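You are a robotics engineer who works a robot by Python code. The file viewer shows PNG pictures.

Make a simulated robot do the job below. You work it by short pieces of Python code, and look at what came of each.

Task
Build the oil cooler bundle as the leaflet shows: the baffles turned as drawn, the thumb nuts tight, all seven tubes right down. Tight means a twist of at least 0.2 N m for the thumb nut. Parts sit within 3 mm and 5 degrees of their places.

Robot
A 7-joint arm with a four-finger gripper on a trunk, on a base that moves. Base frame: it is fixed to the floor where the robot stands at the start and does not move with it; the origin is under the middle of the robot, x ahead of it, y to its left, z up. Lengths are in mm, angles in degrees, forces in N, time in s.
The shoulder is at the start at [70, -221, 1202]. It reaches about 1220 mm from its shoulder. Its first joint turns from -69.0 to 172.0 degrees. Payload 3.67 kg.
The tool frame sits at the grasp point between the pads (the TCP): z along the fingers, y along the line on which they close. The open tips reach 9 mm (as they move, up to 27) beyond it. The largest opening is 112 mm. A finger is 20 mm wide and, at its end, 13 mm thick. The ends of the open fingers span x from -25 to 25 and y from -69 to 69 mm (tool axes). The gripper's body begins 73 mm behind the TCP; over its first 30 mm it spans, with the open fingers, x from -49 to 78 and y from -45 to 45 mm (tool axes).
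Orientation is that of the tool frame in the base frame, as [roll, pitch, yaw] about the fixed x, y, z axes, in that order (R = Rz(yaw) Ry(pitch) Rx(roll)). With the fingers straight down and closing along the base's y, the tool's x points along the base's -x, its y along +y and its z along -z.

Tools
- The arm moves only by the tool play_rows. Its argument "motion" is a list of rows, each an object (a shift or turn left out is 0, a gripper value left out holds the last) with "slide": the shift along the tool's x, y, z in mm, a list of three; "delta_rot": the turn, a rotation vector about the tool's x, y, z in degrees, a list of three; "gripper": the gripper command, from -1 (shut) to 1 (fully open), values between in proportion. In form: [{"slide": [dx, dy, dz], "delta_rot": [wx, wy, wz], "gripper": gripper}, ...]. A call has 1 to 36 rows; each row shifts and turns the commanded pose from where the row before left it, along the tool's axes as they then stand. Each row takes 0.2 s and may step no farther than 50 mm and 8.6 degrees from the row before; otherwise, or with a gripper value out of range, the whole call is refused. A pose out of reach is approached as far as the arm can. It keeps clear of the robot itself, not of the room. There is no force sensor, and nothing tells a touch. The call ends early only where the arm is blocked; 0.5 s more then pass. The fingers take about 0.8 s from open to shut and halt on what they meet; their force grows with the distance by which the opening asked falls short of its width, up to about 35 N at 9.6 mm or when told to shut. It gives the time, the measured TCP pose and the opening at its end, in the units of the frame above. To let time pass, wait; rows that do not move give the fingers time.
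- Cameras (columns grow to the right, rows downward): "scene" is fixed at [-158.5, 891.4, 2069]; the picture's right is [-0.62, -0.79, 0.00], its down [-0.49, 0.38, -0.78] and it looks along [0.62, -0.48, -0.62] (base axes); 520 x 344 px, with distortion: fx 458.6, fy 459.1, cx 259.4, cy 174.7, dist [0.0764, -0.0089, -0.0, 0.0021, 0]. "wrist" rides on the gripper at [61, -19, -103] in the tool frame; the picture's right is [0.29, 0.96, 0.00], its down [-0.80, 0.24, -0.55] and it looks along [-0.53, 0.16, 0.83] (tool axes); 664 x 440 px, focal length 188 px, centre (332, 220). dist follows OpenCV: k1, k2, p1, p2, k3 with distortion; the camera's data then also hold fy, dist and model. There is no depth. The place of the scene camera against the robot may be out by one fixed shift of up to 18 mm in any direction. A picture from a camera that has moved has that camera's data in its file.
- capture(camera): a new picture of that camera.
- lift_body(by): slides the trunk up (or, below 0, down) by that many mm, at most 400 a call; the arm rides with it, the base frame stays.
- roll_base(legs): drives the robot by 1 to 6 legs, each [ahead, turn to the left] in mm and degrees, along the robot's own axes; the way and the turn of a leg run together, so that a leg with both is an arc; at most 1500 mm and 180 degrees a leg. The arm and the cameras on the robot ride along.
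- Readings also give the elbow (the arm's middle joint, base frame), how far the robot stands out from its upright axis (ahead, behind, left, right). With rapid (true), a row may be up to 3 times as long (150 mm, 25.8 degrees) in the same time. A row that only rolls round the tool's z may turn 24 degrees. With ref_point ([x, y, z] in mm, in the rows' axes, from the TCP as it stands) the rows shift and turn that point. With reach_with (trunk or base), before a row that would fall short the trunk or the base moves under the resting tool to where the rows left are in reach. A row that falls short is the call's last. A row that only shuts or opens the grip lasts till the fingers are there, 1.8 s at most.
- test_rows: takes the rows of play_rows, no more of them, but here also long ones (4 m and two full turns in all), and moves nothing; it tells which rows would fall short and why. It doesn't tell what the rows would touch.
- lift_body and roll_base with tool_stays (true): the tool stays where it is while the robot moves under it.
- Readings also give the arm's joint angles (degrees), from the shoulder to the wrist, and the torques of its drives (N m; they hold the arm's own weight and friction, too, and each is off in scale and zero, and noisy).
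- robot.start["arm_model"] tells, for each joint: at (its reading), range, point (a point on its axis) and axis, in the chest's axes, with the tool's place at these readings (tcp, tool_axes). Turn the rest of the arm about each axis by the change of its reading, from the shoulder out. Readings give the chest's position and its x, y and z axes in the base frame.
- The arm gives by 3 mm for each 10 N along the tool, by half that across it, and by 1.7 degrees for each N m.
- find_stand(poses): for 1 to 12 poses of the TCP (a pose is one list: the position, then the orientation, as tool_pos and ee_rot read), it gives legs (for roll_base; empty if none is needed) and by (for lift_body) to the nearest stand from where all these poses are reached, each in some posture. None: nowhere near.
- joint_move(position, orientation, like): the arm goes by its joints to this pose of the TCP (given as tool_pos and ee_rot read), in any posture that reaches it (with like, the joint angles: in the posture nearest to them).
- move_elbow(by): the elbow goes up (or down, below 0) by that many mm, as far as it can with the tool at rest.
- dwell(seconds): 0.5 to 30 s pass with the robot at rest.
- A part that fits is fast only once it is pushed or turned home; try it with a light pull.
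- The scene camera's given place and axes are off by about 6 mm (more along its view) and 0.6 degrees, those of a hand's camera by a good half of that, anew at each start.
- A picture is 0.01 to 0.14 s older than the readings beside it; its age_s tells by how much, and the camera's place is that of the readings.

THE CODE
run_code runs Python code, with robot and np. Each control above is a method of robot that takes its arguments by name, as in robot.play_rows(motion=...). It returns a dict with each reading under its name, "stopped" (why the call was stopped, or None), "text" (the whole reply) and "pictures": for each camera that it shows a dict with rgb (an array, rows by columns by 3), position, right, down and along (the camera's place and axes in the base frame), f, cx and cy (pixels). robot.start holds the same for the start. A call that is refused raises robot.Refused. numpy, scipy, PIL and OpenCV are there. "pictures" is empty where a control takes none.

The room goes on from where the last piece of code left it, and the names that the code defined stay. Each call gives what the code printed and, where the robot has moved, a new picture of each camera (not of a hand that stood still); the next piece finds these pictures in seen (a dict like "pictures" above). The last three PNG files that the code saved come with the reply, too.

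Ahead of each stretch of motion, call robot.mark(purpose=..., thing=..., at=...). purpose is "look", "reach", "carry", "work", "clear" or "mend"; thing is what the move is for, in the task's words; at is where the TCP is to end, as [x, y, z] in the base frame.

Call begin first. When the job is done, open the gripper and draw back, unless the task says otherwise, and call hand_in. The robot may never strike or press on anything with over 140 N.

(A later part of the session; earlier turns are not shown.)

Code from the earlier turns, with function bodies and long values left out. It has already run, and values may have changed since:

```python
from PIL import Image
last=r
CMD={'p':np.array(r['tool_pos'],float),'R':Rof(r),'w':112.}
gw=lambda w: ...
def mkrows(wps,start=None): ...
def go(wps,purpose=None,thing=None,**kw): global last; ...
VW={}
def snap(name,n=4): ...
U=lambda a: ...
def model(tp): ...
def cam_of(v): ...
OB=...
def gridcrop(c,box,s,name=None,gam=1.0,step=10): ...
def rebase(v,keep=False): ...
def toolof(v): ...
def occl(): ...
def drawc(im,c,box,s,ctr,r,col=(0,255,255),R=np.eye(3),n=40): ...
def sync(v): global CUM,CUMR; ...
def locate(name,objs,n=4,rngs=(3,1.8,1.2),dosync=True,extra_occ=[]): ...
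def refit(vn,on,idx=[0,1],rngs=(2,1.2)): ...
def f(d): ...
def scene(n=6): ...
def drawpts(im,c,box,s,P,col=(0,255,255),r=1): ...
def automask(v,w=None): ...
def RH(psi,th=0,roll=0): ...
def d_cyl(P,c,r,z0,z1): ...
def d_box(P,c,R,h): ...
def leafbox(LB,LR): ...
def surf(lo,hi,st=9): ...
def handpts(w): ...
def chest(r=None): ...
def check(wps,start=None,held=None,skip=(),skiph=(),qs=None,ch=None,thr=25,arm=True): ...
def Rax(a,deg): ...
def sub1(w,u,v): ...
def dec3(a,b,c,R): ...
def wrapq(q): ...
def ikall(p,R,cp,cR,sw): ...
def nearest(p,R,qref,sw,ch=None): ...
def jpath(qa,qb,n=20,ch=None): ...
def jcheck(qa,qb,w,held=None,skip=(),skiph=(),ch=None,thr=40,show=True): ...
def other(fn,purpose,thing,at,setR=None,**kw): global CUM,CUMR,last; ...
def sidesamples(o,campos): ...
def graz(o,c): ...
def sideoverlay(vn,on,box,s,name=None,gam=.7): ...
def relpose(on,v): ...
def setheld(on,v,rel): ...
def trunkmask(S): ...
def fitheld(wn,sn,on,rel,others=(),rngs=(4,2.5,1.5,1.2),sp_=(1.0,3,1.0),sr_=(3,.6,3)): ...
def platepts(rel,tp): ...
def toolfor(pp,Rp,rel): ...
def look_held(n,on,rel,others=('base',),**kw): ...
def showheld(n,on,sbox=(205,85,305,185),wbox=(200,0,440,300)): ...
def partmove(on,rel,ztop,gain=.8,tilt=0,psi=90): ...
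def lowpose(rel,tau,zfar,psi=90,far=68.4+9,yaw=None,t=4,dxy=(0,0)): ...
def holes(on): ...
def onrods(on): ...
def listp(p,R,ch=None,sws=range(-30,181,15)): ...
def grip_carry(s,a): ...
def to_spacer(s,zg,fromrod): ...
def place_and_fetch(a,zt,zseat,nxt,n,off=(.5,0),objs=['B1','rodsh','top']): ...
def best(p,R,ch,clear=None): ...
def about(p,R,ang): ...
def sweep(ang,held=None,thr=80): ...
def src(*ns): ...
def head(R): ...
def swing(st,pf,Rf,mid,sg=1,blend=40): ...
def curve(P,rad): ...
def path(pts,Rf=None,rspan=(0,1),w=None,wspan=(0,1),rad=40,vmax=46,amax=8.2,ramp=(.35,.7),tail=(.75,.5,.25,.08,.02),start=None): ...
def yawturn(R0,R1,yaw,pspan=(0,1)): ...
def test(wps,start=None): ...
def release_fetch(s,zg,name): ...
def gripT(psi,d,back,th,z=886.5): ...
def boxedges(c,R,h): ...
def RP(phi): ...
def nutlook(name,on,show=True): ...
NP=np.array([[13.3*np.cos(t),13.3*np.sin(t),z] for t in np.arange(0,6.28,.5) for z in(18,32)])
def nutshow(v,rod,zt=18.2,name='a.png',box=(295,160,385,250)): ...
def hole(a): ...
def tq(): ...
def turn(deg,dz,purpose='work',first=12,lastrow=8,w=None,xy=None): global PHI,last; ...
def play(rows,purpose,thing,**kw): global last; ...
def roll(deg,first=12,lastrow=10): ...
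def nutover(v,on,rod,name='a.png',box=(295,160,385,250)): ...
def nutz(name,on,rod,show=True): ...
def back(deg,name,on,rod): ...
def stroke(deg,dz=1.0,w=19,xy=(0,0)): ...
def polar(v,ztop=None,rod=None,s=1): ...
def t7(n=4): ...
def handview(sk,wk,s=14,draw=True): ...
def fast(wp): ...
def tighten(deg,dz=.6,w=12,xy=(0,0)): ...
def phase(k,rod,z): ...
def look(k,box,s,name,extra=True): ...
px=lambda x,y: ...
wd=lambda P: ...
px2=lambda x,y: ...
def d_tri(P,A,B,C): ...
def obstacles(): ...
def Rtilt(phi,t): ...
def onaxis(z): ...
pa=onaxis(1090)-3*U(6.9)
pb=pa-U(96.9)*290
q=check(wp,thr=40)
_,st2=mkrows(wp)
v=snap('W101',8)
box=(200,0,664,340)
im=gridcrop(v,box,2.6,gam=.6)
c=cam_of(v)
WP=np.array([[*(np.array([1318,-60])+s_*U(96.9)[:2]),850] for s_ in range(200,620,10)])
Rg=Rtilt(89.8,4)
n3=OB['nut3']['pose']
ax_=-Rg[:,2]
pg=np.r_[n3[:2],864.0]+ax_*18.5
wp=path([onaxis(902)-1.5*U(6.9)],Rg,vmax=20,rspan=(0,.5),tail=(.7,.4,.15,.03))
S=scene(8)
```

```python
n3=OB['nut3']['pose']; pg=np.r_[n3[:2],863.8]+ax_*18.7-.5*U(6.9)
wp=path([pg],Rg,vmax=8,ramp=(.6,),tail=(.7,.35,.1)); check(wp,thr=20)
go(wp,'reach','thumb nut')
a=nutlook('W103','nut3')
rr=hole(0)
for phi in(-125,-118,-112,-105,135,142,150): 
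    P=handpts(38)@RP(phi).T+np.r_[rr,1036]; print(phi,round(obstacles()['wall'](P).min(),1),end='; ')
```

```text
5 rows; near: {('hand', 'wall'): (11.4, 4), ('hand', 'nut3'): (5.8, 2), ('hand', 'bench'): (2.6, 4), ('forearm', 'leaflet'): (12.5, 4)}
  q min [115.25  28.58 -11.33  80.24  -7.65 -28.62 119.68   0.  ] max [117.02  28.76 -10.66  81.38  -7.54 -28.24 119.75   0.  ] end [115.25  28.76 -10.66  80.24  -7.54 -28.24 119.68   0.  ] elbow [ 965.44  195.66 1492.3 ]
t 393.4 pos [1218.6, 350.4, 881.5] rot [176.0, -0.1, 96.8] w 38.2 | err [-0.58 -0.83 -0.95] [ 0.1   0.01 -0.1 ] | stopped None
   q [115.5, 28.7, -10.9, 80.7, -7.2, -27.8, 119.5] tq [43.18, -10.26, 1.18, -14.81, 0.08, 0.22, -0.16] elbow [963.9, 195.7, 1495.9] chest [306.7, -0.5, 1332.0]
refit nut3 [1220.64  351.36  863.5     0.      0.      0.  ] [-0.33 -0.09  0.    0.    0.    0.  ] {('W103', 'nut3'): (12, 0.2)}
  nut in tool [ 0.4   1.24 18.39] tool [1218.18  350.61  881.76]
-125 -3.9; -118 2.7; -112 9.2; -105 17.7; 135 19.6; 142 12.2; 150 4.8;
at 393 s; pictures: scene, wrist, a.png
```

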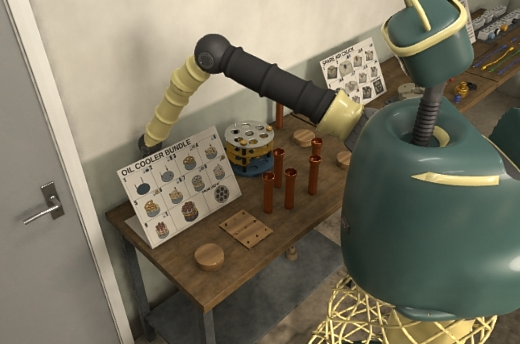

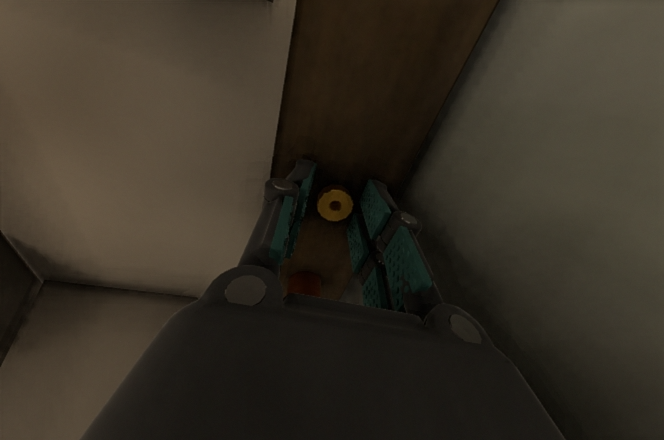

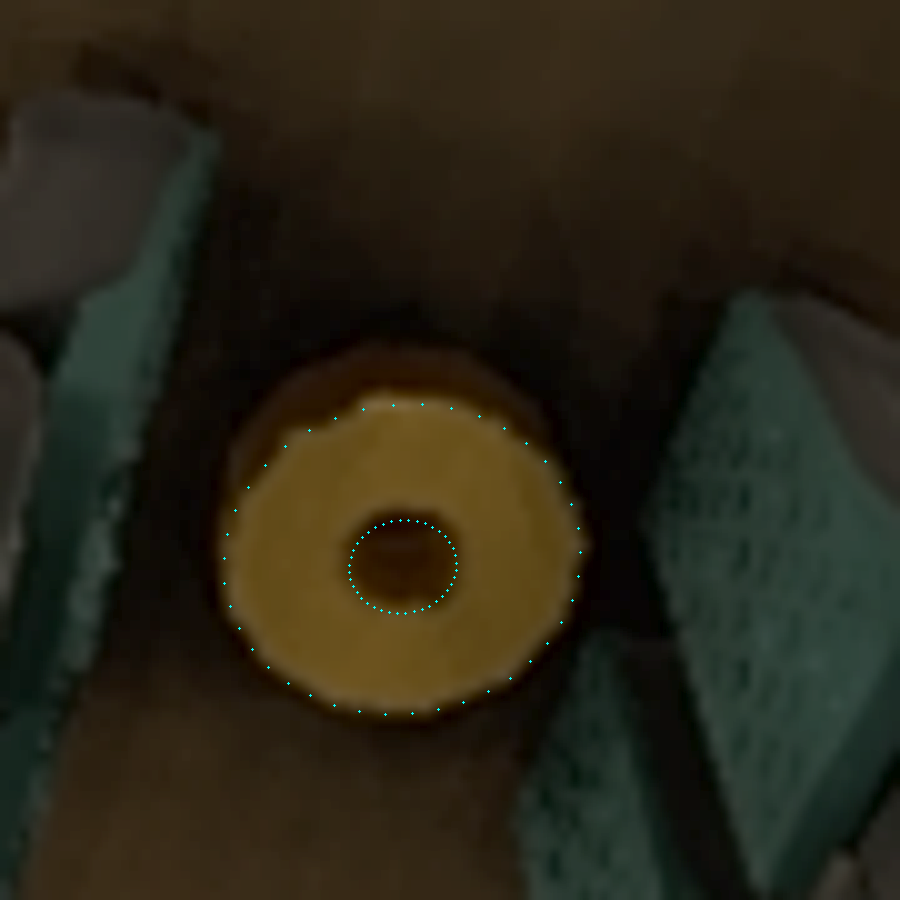

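```python
go([dict(w=31),dict(w=25),dict(w=10,n=2),dict(n=1)],'reach','thumb nut')
assert 20<last['width']<28
OB['nut3']['gone']=True
c0=CMD['p'].copy(); pa=onaxis(1092)-5*U(6.9); Rn=RP(-108); ph=np.r_[rr,1061]
wp=path([pa,[ph[0]-4,ph[1],1092],ph],yawturn(CMD['R'],Rn,197.8,pspan=(.3,.9)),rspan=(.33,.96),rad=[45,25],vmax=34,ramp=(.2,.45,.7),tail=(.7,.45,.22,.08,.02))
q=check(wp,held=NP,thr=30); test(wp)
```

```text
t 395.0 pos [1218.8, 350.4, 881.7] rot [175.9, 0.2, 96.9] w 25.1 | err [ 0.62 -0.21 -0.06] [-0.32 -0.13  0.11] | stopped None
   q [115.3, 28.4, -11.1, 80.6, -7.1, -27.9, 119.6] tq [42.36, -7.85, 1.01, -14.49, -0.17, 0.29, -0.21] elbow [962.5, 197.3, 1494.4] chest [306.5, -0.7, 1332.0]
37 rows; near: {('hand', 'bench'): (5.8, 0), ('hand', 'wall'): (13.4, 0), ('neck', 'wall'): (25.2, 0), ('ball', 'wall'): (21.5, 0), ('ball', 'leaflet'): (25.6, 1), ('held', 'bench'): (1.2, 0), ('forearm', 'leaflet'): (14.5, 0), ('hand', 'leaflet'): (24.2, 6), ('held', 'rod0'): (12.8, 36), ('hand', 'rod0'): (14.4, 36), ('held', 'TP'): (25.5, 36)}
  q min [115.95  24.69 -48.91  80.86 -52.38 -51.47 -90.19   0.  ] max [170.    56.62 -11.08  99.79  -7.09 -28.19 120.29   0.  ] end [168.41  49.63 -48.53  98.42 -33.17 -38.95 -90.02   0.  ] elbow [ 936.78 -176.16 1636.55]
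19 every row is in reach
at 395 s; pictures: scene, wrist
```

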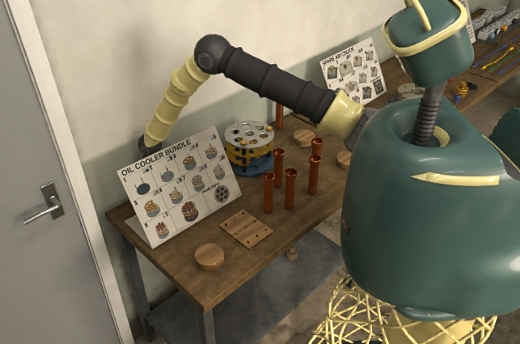

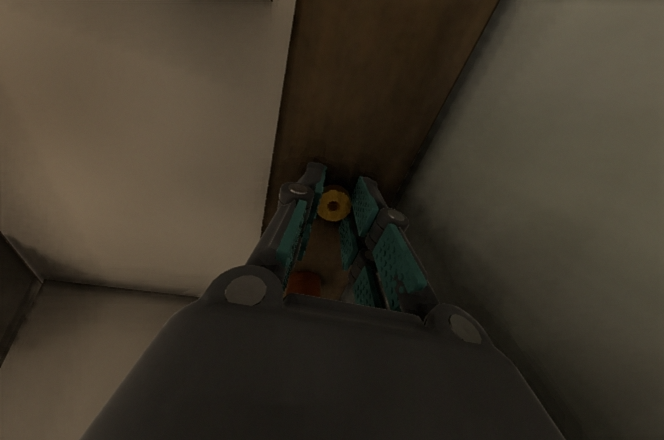

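```python
wp=path([pa,[ph[0]-4,ph[1],1092],ph],yawturn(CMD['R'],Rn,197.8,pspan=(.3,.9)),rspan=(.33,.96),rad=[45,25],vmax=35,amax=8.5,ramp=(.2,.45,.7),tail=(.7,.45,.22,.08,.02))
print(len(mkrows(wp)[0]))
go(wp,'carry','thumb nut')
v=locate('W104',['TP'],n=8)
OB['N0h']=dict(type='nut',pose=np.r_[CMD['p']+CMD['R']@[0,0,18.2],0,0,0.]); refit('W104','N0h',rngs=(3,2,1.2))
an=CMD['R'].T@(OB['N0h']['pose'][:3]-CMD['p']); print(an,rr-OB['N0h']['pose'][:2])
im=nutover(v,'N0h',rr,None); drawc(im,cam_of(v),(295,160,385,250),10,[*rr,1003.5],4.6,(255,0,0),n=16); Image.fromarray(im).save('a.png')
```

```text
36
t 402.8 pos [1242.0, -55.5, 1063.6] rot [-179.8, -0.4, -65.1] w 24.8 | err [1.18 2.9  2.6 ] [-0.28 -0.35  0.2 ] | stopped None
   q [158.1, 42.1, -49.8, 99.8, -12.9, -34.1, -105.0] tq [20.86, -26.54, 3.35, -15.06, 0.04, -0.01, -0.13] elbow [933.9, -90.2, 1667.0] chest [315.7, -4.4, 1333.9]
W104 TP:105,0.30
  tool [1242.09  -56.51 1062.54] [-179.8    -0.49  -65.04] d [-0.51 -0.25 -0.56 -0.06 -0.06  0.05] -cmd [1.26 1.89 1.54] [-0.36 -0.39  0.26] cum [2.94 2.   1.3 ] [ 0.01 -0.25  0.08]
refit N0h [1242.57  -57.82 1044.34    0.      0.      0.  ] [ 0.36 -1.2   0.    0.    0.    0.  ] {('W104', 'N0h'): (7, 0.05)}
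[ 1.24  0.18 18.21] [-1.75 -0.58]
at 403 s; pictures: scene, wrist, a.png
```

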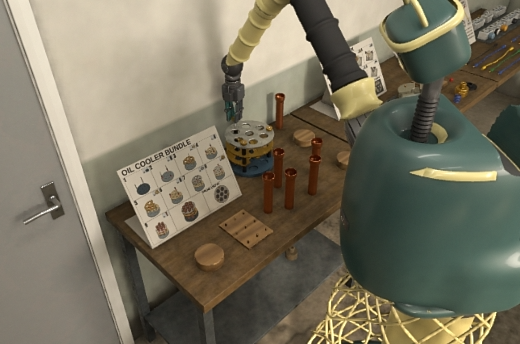

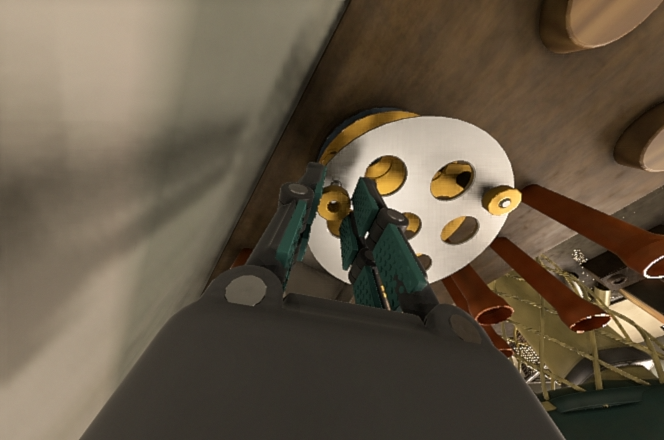

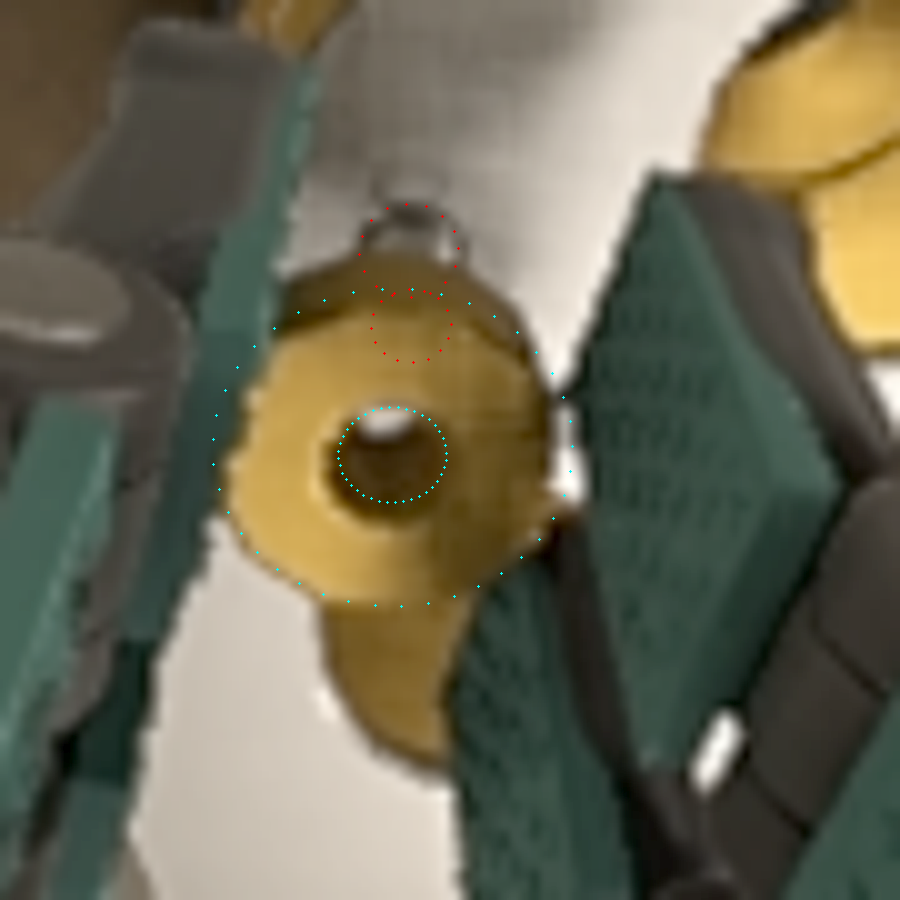

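```python
c0=CMD['p'].copy(); q_=c0[:2]+(rr+(CMD['R']@[-.3,.3,0])[:2]-c0[:2])*.8
go([dict(p=[*q_,1059],R=Rn,n=2),dict(p=[*q_,1051],v=2.7),dict(p=[*q_,1042.5],v=4.3),dict(p=[*q_,1041]),dict(n=1)],'carry','thumb nut')
OB['N0h']['pose'][2]=1022.8
v=nutz('W105','N0h',rr)
```

```text
t 404.8 pos [1242.1, -58.5, 1041.5] rot [179.6, 0.3, -65.5] w 24.8 | err [ 1.34 -0.6   0.5 ] [ 0.11  0.49 -0.2 ] | stopped None
   q [157.0, 44.1, -49.2, 99.0, -12.9, -33.6, -104.8] tq [20.13, -26.11, 5.55, -13.55, 0.32, 0.13, -0.22] elbow [946.4, -94.5, 1650.9] chest [313.3, -4.8, 1333.2]
W105 TP:104,0.27
  tool [1240.75  -58.56 1041.67] [179.64   0.29 -65.57] d [-1.02  0.07 -0.19  0.02 -0.04 -0.01] -cmd [-0.01 -0.66  0.67] [ 0.11  0.45 -0.27] 
  nut top 1021.48 change -1.32 {('W105', 'N0h'): (8, 0.25)} | tcp above it 20.2 off [0.07 0.16]
at 405 s; pictures: scene, wrist, a.png
```

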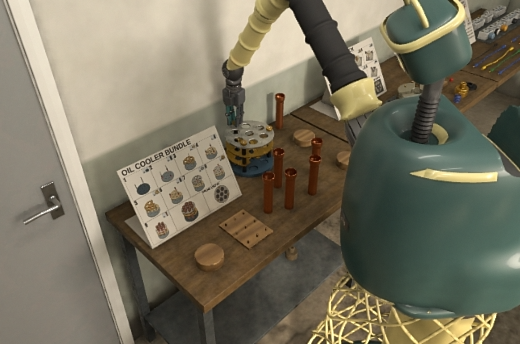

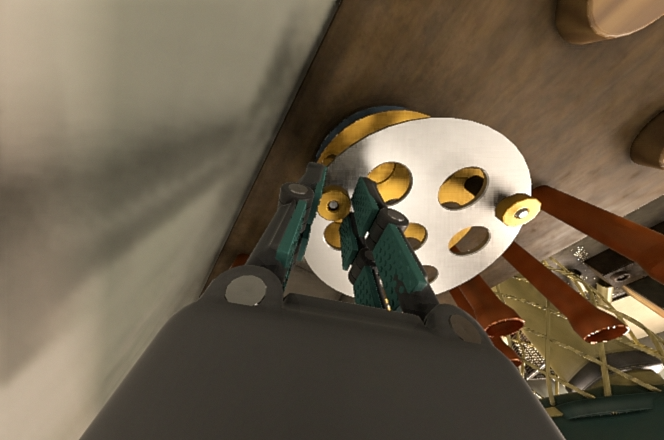

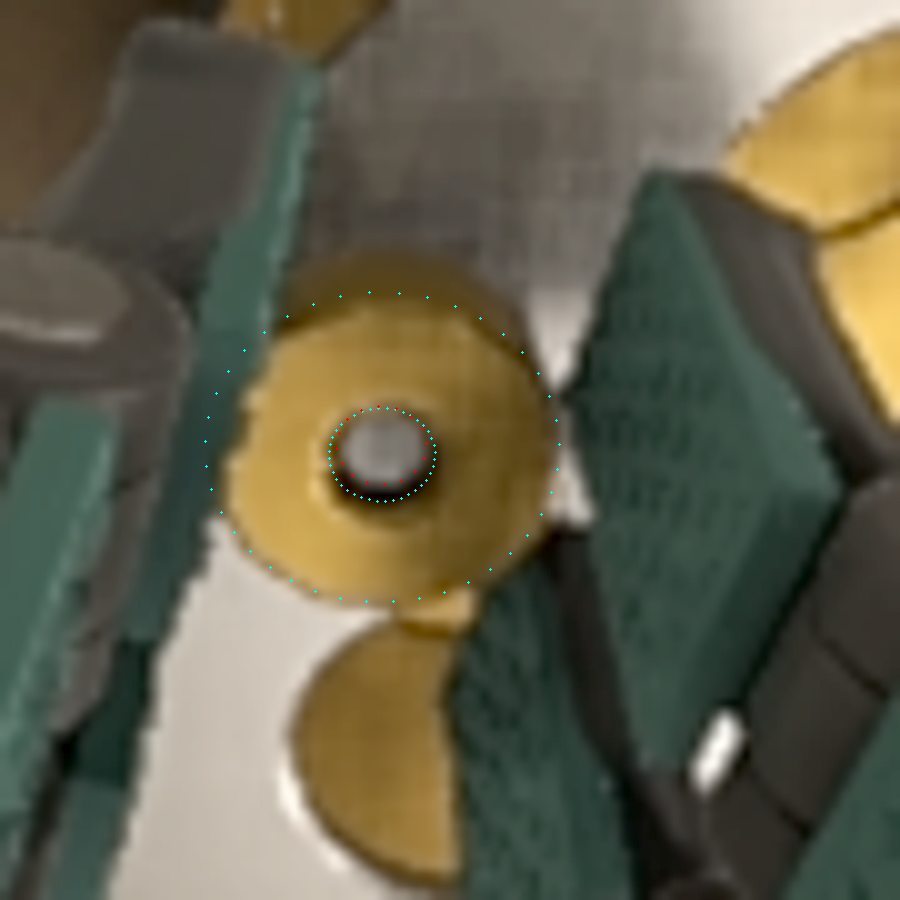

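```python
play([{'slide':[0,0,1.5]}]+roll(248),'work','thumb nut')
play([{'gripper':gw(38)},{'slide':[0,0,1.5]}]+roll(-248),'work','thumb nut'); v=nutz('W106','N0h',rr)
e=rr-toolof(v)[0][:2]
stroke(248,.9,w=15,xy=e*.5)
v=back(248,'W107','N0h',rr)
```

```text
t 407.8 pos [1239.7, -59.2, 1040.5] rot [-179.9, -0.2, 46.6] w 24.8 | err [-1.06 -1.3   1.  ] [ 0.21 -0.06 -0.1 ] | stopped None
   q [115.1, 21.8, -66.5, 98.2, 67.6, -56.2, 85.8] tq [32.02, -10.81, -15.32, -6.75, -0.15, -0.94, -0.35] elbow [941.8, 218.5, 1520.3] chest [308.4, -0.9, 1333.5]
t 412.1 pos [1238.1, -56.7, 1041.2] rot [179.6, 0.2, -65.6] w 38.0 | err [-2.66  1.2   3.2 ] [ 0.02  0.45 -0.3 ] | stopped None
   q [156.4, 43.5, -49.3, 99.5, -11.7, -33.0, -105.6] tq [19.98, -27.22, 3.32, -14.17, 0.09, -0.08, -0.23] elbow [946.2, -91.7, 1652.5] chest [313.1, -3.7, 1333.5]
W106 TP:109,0.14
  tool [1238.72  -58.06 1040.06] [179.79   0.09 -65.52] d [ 0.48 -0.36 -0.82 -0.04 -0.18  0.06] -cmd [-2.03 -0.16  2.06] [-0.01  0.23 -0.22] 
  nut top 1021.56 change 0.08 {('W106', 'N0h'): (9, 0.29)} | tcp above it 18.5 off [ 2.1  -0.34]
t 415.6 pos [1239.7, -58.4, 1040.3] rot [-180.0, -0.1, 46.5] w 25.3 | err [-2.11 -0.33  3.2 ] [ 0.07 -0.07 -0.2 ] | stopped None
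   q [114.6, 21.5, -66.6, 98.6, 68.4, -56.3, 85.4] tq [32.97, -10.75, -13.05, -5.24, -0.57, -2.23, -0.27] elbow [939.3, 221.0, 1519.4] chest [308.1, -1.9, 1334.5]
t 418.9 pos [1240.9, -55.6, 1038.6] rot [179.5, 0.3, -65.1] w 38.0 | err [-0.91  2.47  1.5 ] [0.06 0.58 0.2 ] | stopped None
   q [155.4, 44.0, -49.1, 98.6, -10.4, -33.3, -107.4] tq [21.68, -27.09, 2.92, -14.54, 0.0, 0.05, -0.24] elbow [947.5, -87.5, 1647.6] chest [310.4, -2.1, 1333.3]
W107 TP:110,0.22
  tool [1240.12  -57.39 1037.95] [179.61   0.24 -65.01] d [-0.53 -0.25 -0.3  -0.01 -0.09  0.03] -cmd [-1.69  0.68  0.85] [0.05 0.46 0.29] 
  nut top 1020.16 change -1.41 {('W107', 'N0h'): (12, 0.34)} | tcp above it 17.8 off [ 0.7 -1. ]
at 419 s; pictures: scene, wrist, a.png
```

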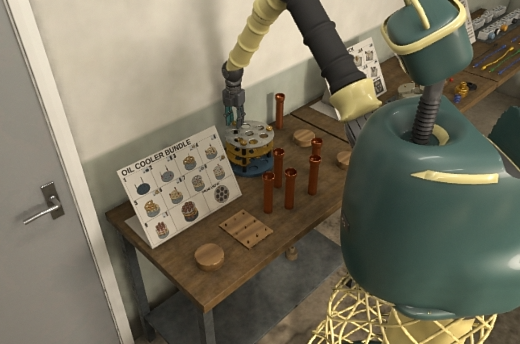

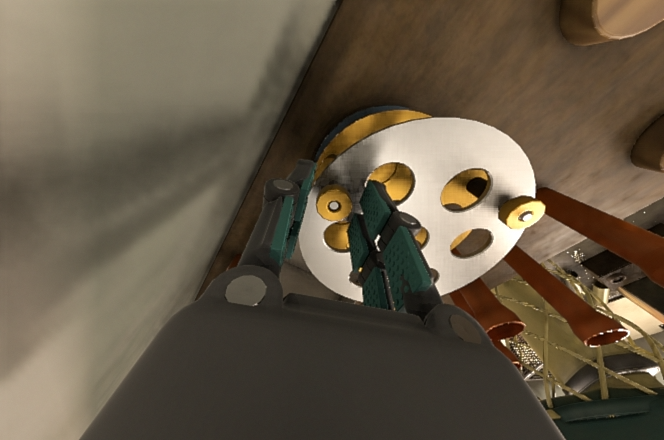

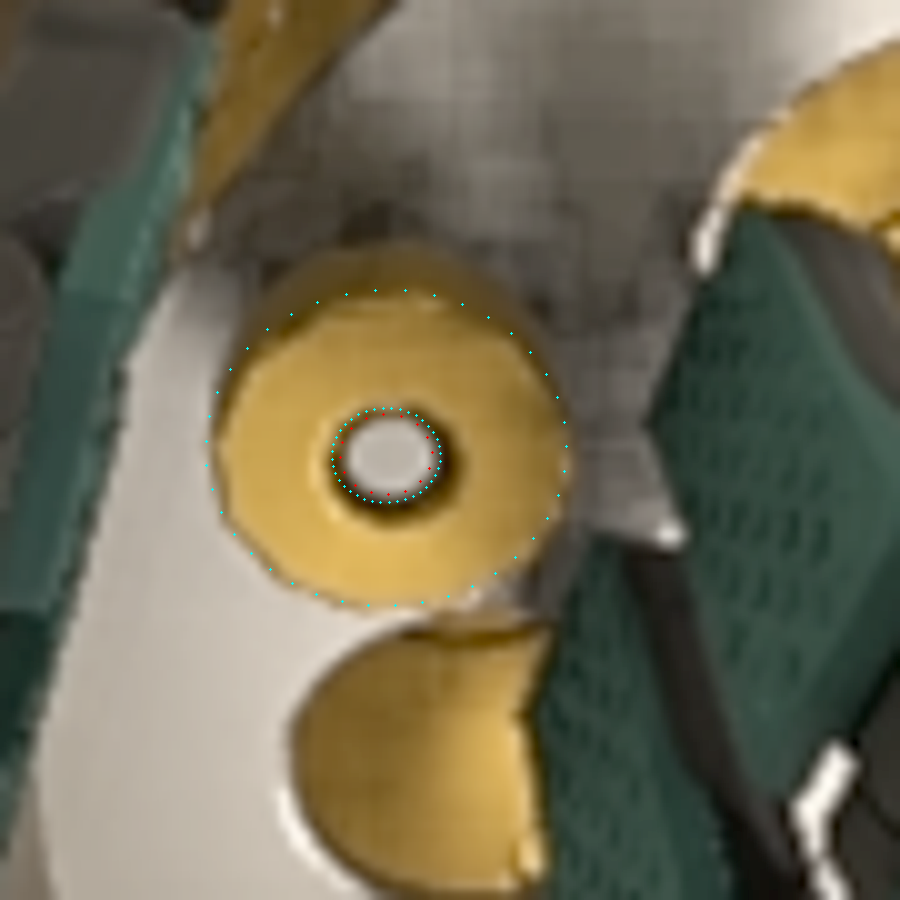

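```python
for k in(108,109,110):
    stroke(248,.6,w=15)
    if last['stopped']: break
    v=back(248,'W%d'%k,'N0h',rr)
```

```text
t 422.8 pos [1239.0, -58.7, 1039.0] rot [179.9, 0.2, 46.8] w 25.4 | err [-2.81 -0.63  2.5 ] [-0.21  0.06  0.1 ] | stopped None
   q [115.0, 20.2, -67.1, 100.0, 68.7, -56.2, 84.9] tq [35.28, -12.28, -13.02, -6.37, -0.22, -2.29, -0.1] elbow [931.6, 229.7, 1518.8] chest [317.6, -5.5, 1333.0]
t 426.1 pos [1240.6, -58.4, 1038.1] rot [179.5, 0.5, -65.2] w 37.9 | err [-1.21 -0.33  1.6 ] [0.24 0.66 0.1 ] | stopped None
   q [154.8, 43.8, -49.4, 98.3, -8.7, -33.4, -108.8] tq [21.16, -26.77, 2.97, -15.79, 0.14, -0.04, -0.26] elbow [951.2, -87.9, 1644.2] chest [310.0, -1.2, 1332.6]
W108 TP:109,0.24
  tool [1240.39  -58.69 1037.07] [179.6    0.43 -65.13] d [-0.5  -0.16  0.11  0.01 -0.1   0.04] -cmd [-1.42 -0.62  0.57] [0.23 0.54 0.17] 
  nut top 1019.12 change -1.04 {('W108', 'N0h'): (11, 0.37)} | tcp above it 17.9 off [0.43 0.29]
t 430.0 pos [1240.6, -58.8, 1037.1] rot [-179.9, 0.1, 46.5] w 25.2 | err [-1.21 -0.73  1.2 ] [-0.    0.14 -0.2 ] | stopped None
   q [114.1, 20.6, -67.1, 99.3, 69.2, -56.8, 84.9] tq [34.83, -12.75, -15.04, -7.7, -0.1, -1.75, -0.15] elbow [935.3, 228.2, 1515.5] chest [314.2, -4.6, 1333.6]
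t 433.3 pos [1241.3, -56.9, 1037.0] rot [179.7, 0.3, -65.1] w 38.0 | err [-0.51  1.17  1.1 ] [0.15 0.4  0.2 ] | stopped None
   q [154.6, 43.8, -49.3, 98.2, -8.4, -33.2, -109.0] tq [19.57, -27.17, 2.81, -14.54, 0.23, 0.07, -0.22] elbow [949.1, -79.0, 1643.0] chest [309.6, -1.8, 1334.0]
W109 TP:111,0.22
  tool [1240.41  -57.3  1037.08] [179.74   0.35 -65.12] d [-0.8   0.07  0.6   0.01 -0.01 -0.02] -cmd [-1.39  0.77  1.18] [0.21 0.39 0.18] 
  nut top 1018.89 change -0.23 {('W109', 'N0h'): (12, 0.21)} | tcp above it 18.2 off [ 0.41 -1.1 ]
t 437.3 pos [1241.1, -58.1, 1037.6] rot [-180.0, 0.1, 46.3] w 25.3 | err [-0.71 -0.03  2.3 ] [-0.07  0.07 -0.4 ] | stopped None
   q [113.8, 20.3, -67.4, 99.4, 69.5, -57.2, 85.1] tq [36.13, -12.53, -16.39, -8.99, 0.28, -1.84, -0.26] elbow [935.7, 231.0, 1510.6] chest [314.5, -4.4, 1331.8]
t 440.6 pos [1241.4, -57.2, 1036.1] rot [179.7, 0.5, -65.4] w 37.9 | err [-0.41  0.87  0.8 ] [ 0.33  0.48 -0.1 ] | stopped None
   q [153.4, 42.9, -49.5, 98.6, -5.5, -32.7, -110.9] tq [21.95, -26.33, 1.6, -14.32, 0.14, 0.08, -0.28] elbow [948.4, -71.9, 1650.8] chest [313.1, -3.0, 1334.5]
W110 TP:107,0.37
  tool [1240.68  -58.11 1034.97] [179.81   0.43 -65.26] d [-1.09 -0.38 -0.81 -0.04 -0.15  0.11] -cmd [-1.12 -0.04 -0.33] [0.31 0.36 0.04] 
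  nut top 1017.74 change -1.15 {('W110', 'N0h'): (13, 0.2)} | tcp above it 17.2 off [ 0.14 -0.29]
at 441 s; pictures: scene, wrist, a.png
```

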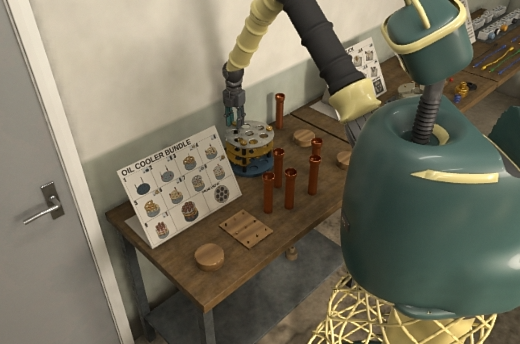

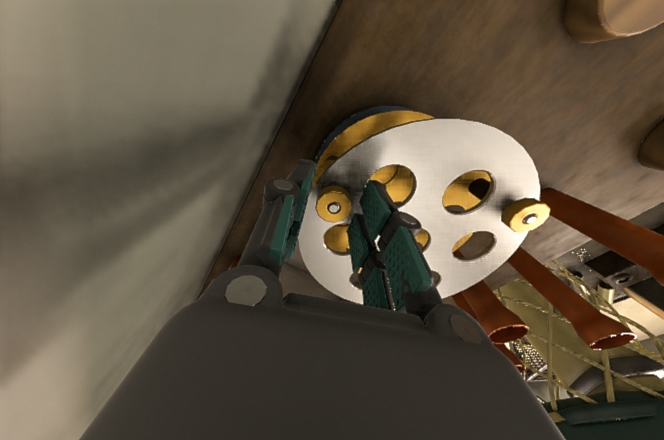

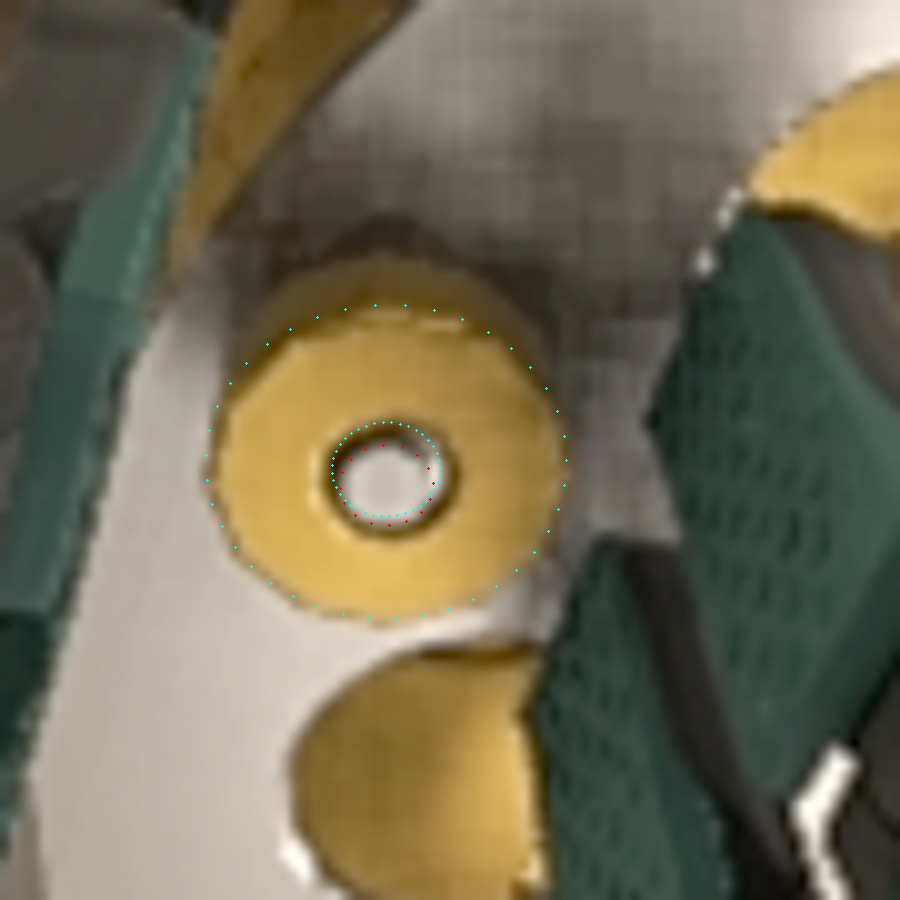

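```python
tighten(225,dz=.2)
v=locate('W111',['TP'],n=12,dosync=False); print(); phase('W111',rr,1018)
for k in range(2):
    r=play([{'delta_rot':[0,0,a]} for a in(2,2,2,1.5,1,.7,.4)],'work','thumb nut'); print('  twist',round(r['joint torques'][6]+.19,2))
    v=locate('W112%d'%k,['TP'],n=12,dosync=False); print(); phase('W112%d'%k,rr,1018)
phase('W110',rr,1018)
box=(312,186,356,230)
Image.fromarray(np.hstack([gridcrop(VW[k],box,10,gam=.8) for k in('W111','W1120','W1121')])).save('a.png')
```

```text
t 445.6 pos [1239.5, -58.7, 1037.4] rot [-179.8, 0.0, 69.9] w 24.8 | err [-2.31 -0.63  2.3 ] [0.07 0.19 0.2 ] | stopped None
   q [116.4, 21.8, -65.6, 99.0, 66.5, -54.4, 63.0] tq [32.92, -11.79, -13.8, -5.0, -0.37, -2.08, 0.07] elbow [939.2, 214.7, 1528.2] chest [312.1, -2.4, 1333.7]
  twist 0.26
W111 TP:130,0.28
  tool [1241.01  -59.1  1037.12] [-180.     -0.25   70.01] d [ 0.03 -0.33 -0.16  0.13 -0.23  0.11] -cmd [-0.8  -1.03  2.02] [ 0.24 -0.08  0.31] 
W111 tool az 70.0 corner in tool 9.3 in the world 0.7 strength 0.033
t 447.0 pos [1239.4, -58.9, 1037.4] rot [180.0, -0.2, 60.6] w 24.3 | err [-2.41 -0.83  2.3 ] [ 0.17 -0.1   0.5 ] | stopped None
   q [114.7, 21.9, -66.2, 98.3, 68.3, -56.0, 71.4] tq [32.93, -9.84, -17.52, -4.04, -0.46, -0.81, -0.11] elbow [940.6, 219.6, 1516.8] chest [308.0, -0.3, 1335.1]
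  twist 0.08
W1120 TP:103,0.23
  tool [1240.54  -59.25 1036.98] [179.92  -0.3   60.77] d [-0.14 -0.72 -0.04  0.02 -0.15  0.13] -cmd [-1.27 -1.17  1.88] [ 0.22 -0.21  0.67] 
W1120 tool az 60.8 corner in tool 20.4 in the world 10.3 strength 0.007
t 448.6 pos [1239.5, -58.7, 1037.3] rot [180.0, 0.0, 50.8] w 24.3 | err [-2.31 -0.63  2.2 ] [-0.  -0.   0.3] | stopped None
   q [113.7, 21.4, -66.7, 98.3, 69.2, -56.8, 80.9] tq [32.26, -8.52, -15.73, -4.52, -0.21, -0.76, 0.32] elbow [940.6, 223.8, 1510.6] chest [307.8, -0.3, 1335.1]
  twist 0.51
W1121 TP:104,0.28
  tool [1240.81  -59.05 1036.83] [179.85  -0.09  50.96] d [-0.18 -0.71 -0.06  0.01 -0.12  0.14] -cmd [-1.   -0.98  1.73] [-0.02 -0.17  0.46] 
W1121 tool az 51.0 corner in tool 2.6 in the world 18.4 strength 0.013
W110 tool az -65.3 corner in tool 11.8 in the world 13.0 strength 0.04
at 449 s; pictures: scene, wrist, a.png
```

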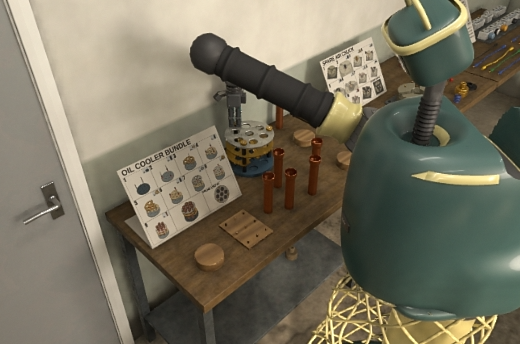

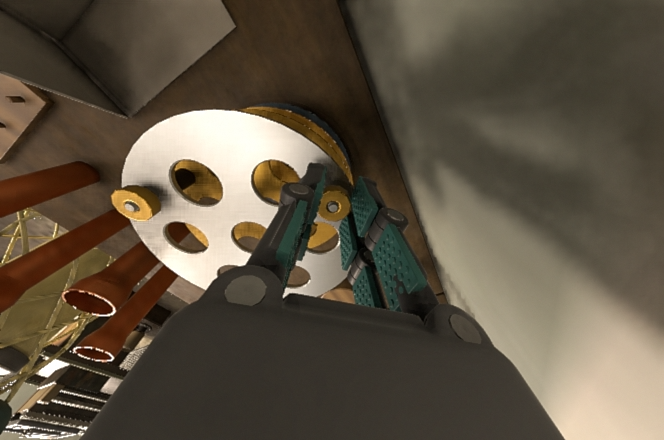

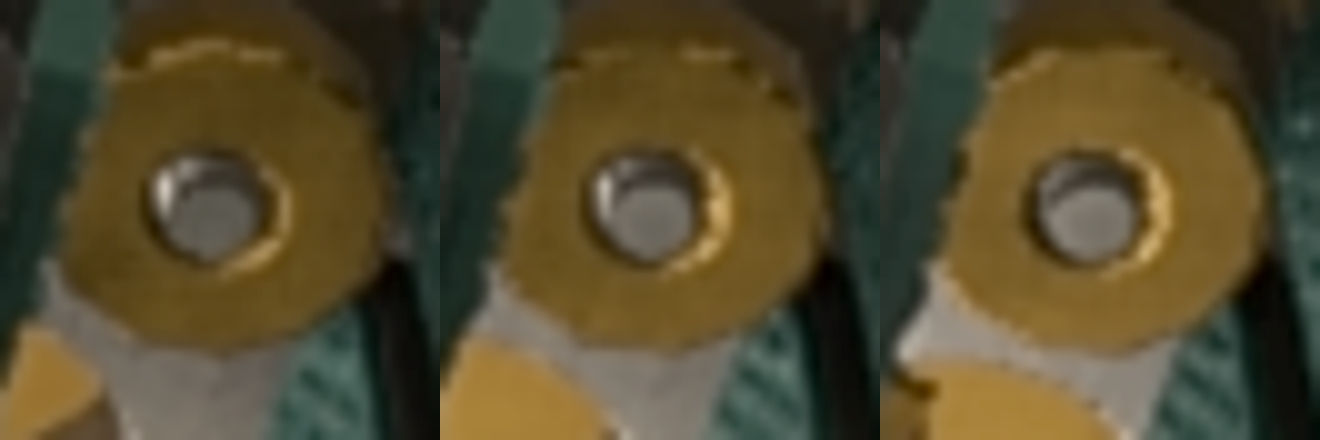

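```python
v=back(85,'W113','N0h',rr); phase('W113',rr,1018)
r=play([{'gripper':gw(27)},{'gripper':gw(12)}]+[{'delta_rot':[0,0,a]} for a in(8,10,8,5,4,3,2.5,2,1.3,.8,.4)],'work','thumb nut'); print('  twist',round(r['joint torques'][6]+.19,2))
play([{'gripper':gw(40)}],'clear','thumb nut')
v=nutz('W114','N0h',rr); phase('W114',rr,1018)
box=(310,184,358,232)
Image.fromarray(np.hstack([gridcrop(VW[k],box,12,gam=.8) for k in('W113','W114')])).save('b.png')
```

```text
t 451.1 pos [1242.8, -57.8, 1036.3] rot [-179.8, -0.4, 135.4] w 38.5 | err [0.99 0.27 1.2 ] [ 0.14  0.43 -0.1 ] | stopped None
   q [125.3, 27.1, -60.1, 97.8, 53.4, -46.1, 4.8] tq [30.21, -13.91, -13.11, -10.95, 0.01, -0.12, -0.19] elbow [946.4, 149.3, 1577.5] chest [307.6, -0.1, 1335.1]
W113 TP:128,0.29
  tool [1241.82  -58.91 1035.89] [-179.8    -0.59  135.26] d [-0.44 -0.7  -0.07  0.12  0.1  -0.05] -cmd [ 0.02 -0.84  0.79] [ 0.27  0.56 -0.24] 
  nut top 1018.95 change 1.21 {('W113', 'N0h'): (14, 0.26)} | tcp above it 16.9 off [-1.    0.52]
W113 tool az 135.3 corner in tool 28.3 in the world 16.9 strength 0.033
t 454.4 pos [1240.4, -59.4, 1034.9] rot [-179.6, -0.3, 91.3] w 24.5 | err [-1.41 -1.33 -0.2 ] [0.29 0.4  0.8 ] | stopped None
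   q [118.5, 23.8, -63.8, 97.9, 63.1, -52.4, 43.4] tq [32.29, -12.62, -15.74, -9.09, 0.13, -0.35, 0.21] elbow [947.2, 192.8, 1543.5] chest [307.8, -0.1, 1335.5]
  twist 0.4
t 455.1 pos [1239.9, -59.6, 1035.1] rot [-179.5, -0.2, 90.2] w 39.3 | err [-1.91 -1.53 -0.  ] [ 0.2  0.5 -0.3] | stopped None
   q [118.4, 23.8, -63.9, 98.0, 63.2, -52.6, 44.3] tq [32.71, -13.17, -18.13, -10.16, 0.01, -0.1, -0.2] elbow [943.3, 195.1, 1538.7] chest [307.6, -0.2, 1335.5]
W114 TP:163,0.25
  tool [1240.85  -58.55 1036.09] [-179.59   -0.4    90.48] d [-0.45 -0.34  0.72  0.18 -0.05  0.19] -cmd [-0.95 -0.47  0.99] [ 0.4   0.41 -0.02] 
  nut top 1018.05 change -0.9 {('W114', 'N0h'): (14, 0.11)} | tcp above it 18.0 off [-0.03  0.15]
W114 tool az 90.5 corner in tool 8.0 in the world 22.5 strength 0.03
at 455 s; pictures: scene, wrist, a.png, b.png
```

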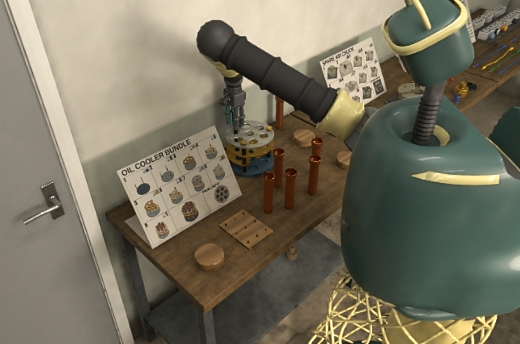

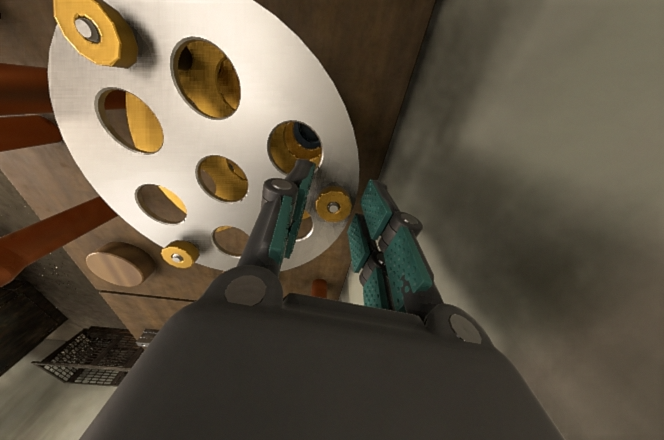

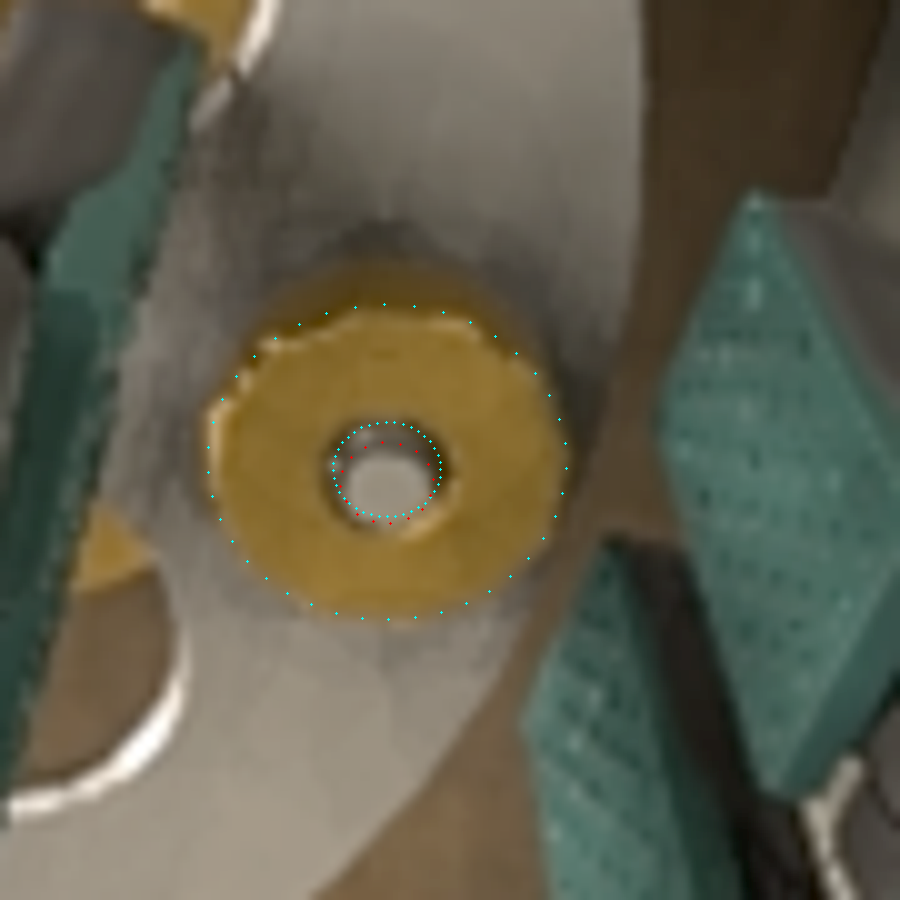

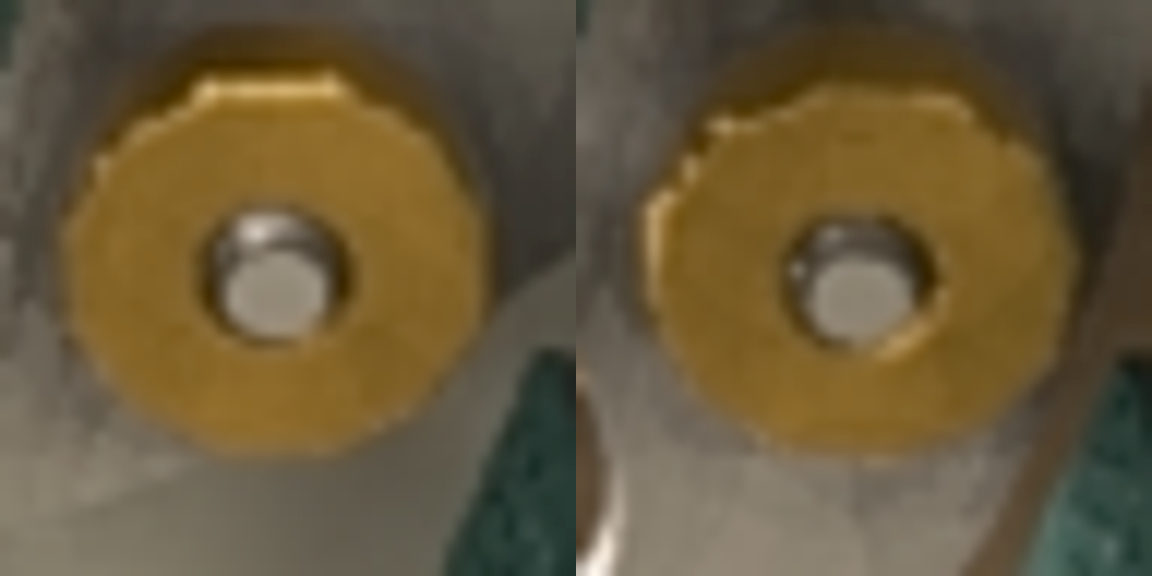

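```python
OB['N0']=dict(type='nut',pose=np.r_[hole(0),1017.8,0,0,0.]); OB['N0h']['gone']=True
sync(VW['W114'])
print([(m if not isinstance(m,np.ndarray) else m.shape) for m in model('tube')][:3],len(model('tube')))
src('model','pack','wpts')
tg=OB['tG']['pose']; Rg=RP(0); pg=np.r_[tg[:2],1036.5]+Rg@[14,0,0]; c0=CMD['p'].copy()
wp=path([[c0[0]-6,c0[1]+8,1092],[pg[0],pg[1],1092],pg+[0,0,30]],Rg,rspan=(.1,.8),w=62,wspan=(.15,.6),rad=[30,24],vmax=38)
q=check(wp,thr=30); test(wp)
_,st2=mkrows(wp); check(path([pg],start=st2,vmax=20),start=st2,qs=q,thr=30)
v=VW['W70']; gridcrop(v,(0,0,230,140),5,'a.png',gam=.7); gridcrop(VW['W59'],(255,90,335,140),12,'b.png',gam=.7);
```

```text
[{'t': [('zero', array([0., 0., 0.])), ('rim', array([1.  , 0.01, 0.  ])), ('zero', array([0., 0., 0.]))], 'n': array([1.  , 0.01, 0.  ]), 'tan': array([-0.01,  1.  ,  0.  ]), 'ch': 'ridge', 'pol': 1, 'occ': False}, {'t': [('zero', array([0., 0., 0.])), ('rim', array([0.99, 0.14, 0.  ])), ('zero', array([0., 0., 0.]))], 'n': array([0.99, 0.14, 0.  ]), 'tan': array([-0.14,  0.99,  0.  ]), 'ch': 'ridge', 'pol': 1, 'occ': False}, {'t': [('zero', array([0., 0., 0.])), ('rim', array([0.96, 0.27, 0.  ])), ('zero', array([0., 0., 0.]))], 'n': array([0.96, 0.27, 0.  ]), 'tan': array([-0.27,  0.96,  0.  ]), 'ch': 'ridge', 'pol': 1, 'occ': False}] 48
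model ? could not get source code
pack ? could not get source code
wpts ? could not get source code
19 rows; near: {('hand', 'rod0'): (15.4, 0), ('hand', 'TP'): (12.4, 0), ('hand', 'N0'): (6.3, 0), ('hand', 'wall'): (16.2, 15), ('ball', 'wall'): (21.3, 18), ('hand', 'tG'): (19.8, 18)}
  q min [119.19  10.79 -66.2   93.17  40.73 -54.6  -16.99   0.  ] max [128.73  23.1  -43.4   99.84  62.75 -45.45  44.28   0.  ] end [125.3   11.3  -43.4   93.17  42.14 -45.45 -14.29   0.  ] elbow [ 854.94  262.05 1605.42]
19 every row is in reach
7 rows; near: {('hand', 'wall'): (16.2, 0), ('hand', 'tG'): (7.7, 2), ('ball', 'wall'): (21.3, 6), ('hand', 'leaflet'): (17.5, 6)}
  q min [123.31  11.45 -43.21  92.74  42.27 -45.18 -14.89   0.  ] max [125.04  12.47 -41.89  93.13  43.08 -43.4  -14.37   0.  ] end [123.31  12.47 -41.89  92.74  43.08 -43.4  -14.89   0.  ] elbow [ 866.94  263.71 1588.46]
at 455 s; pictures: scene, wrist, a.png, b.png
```

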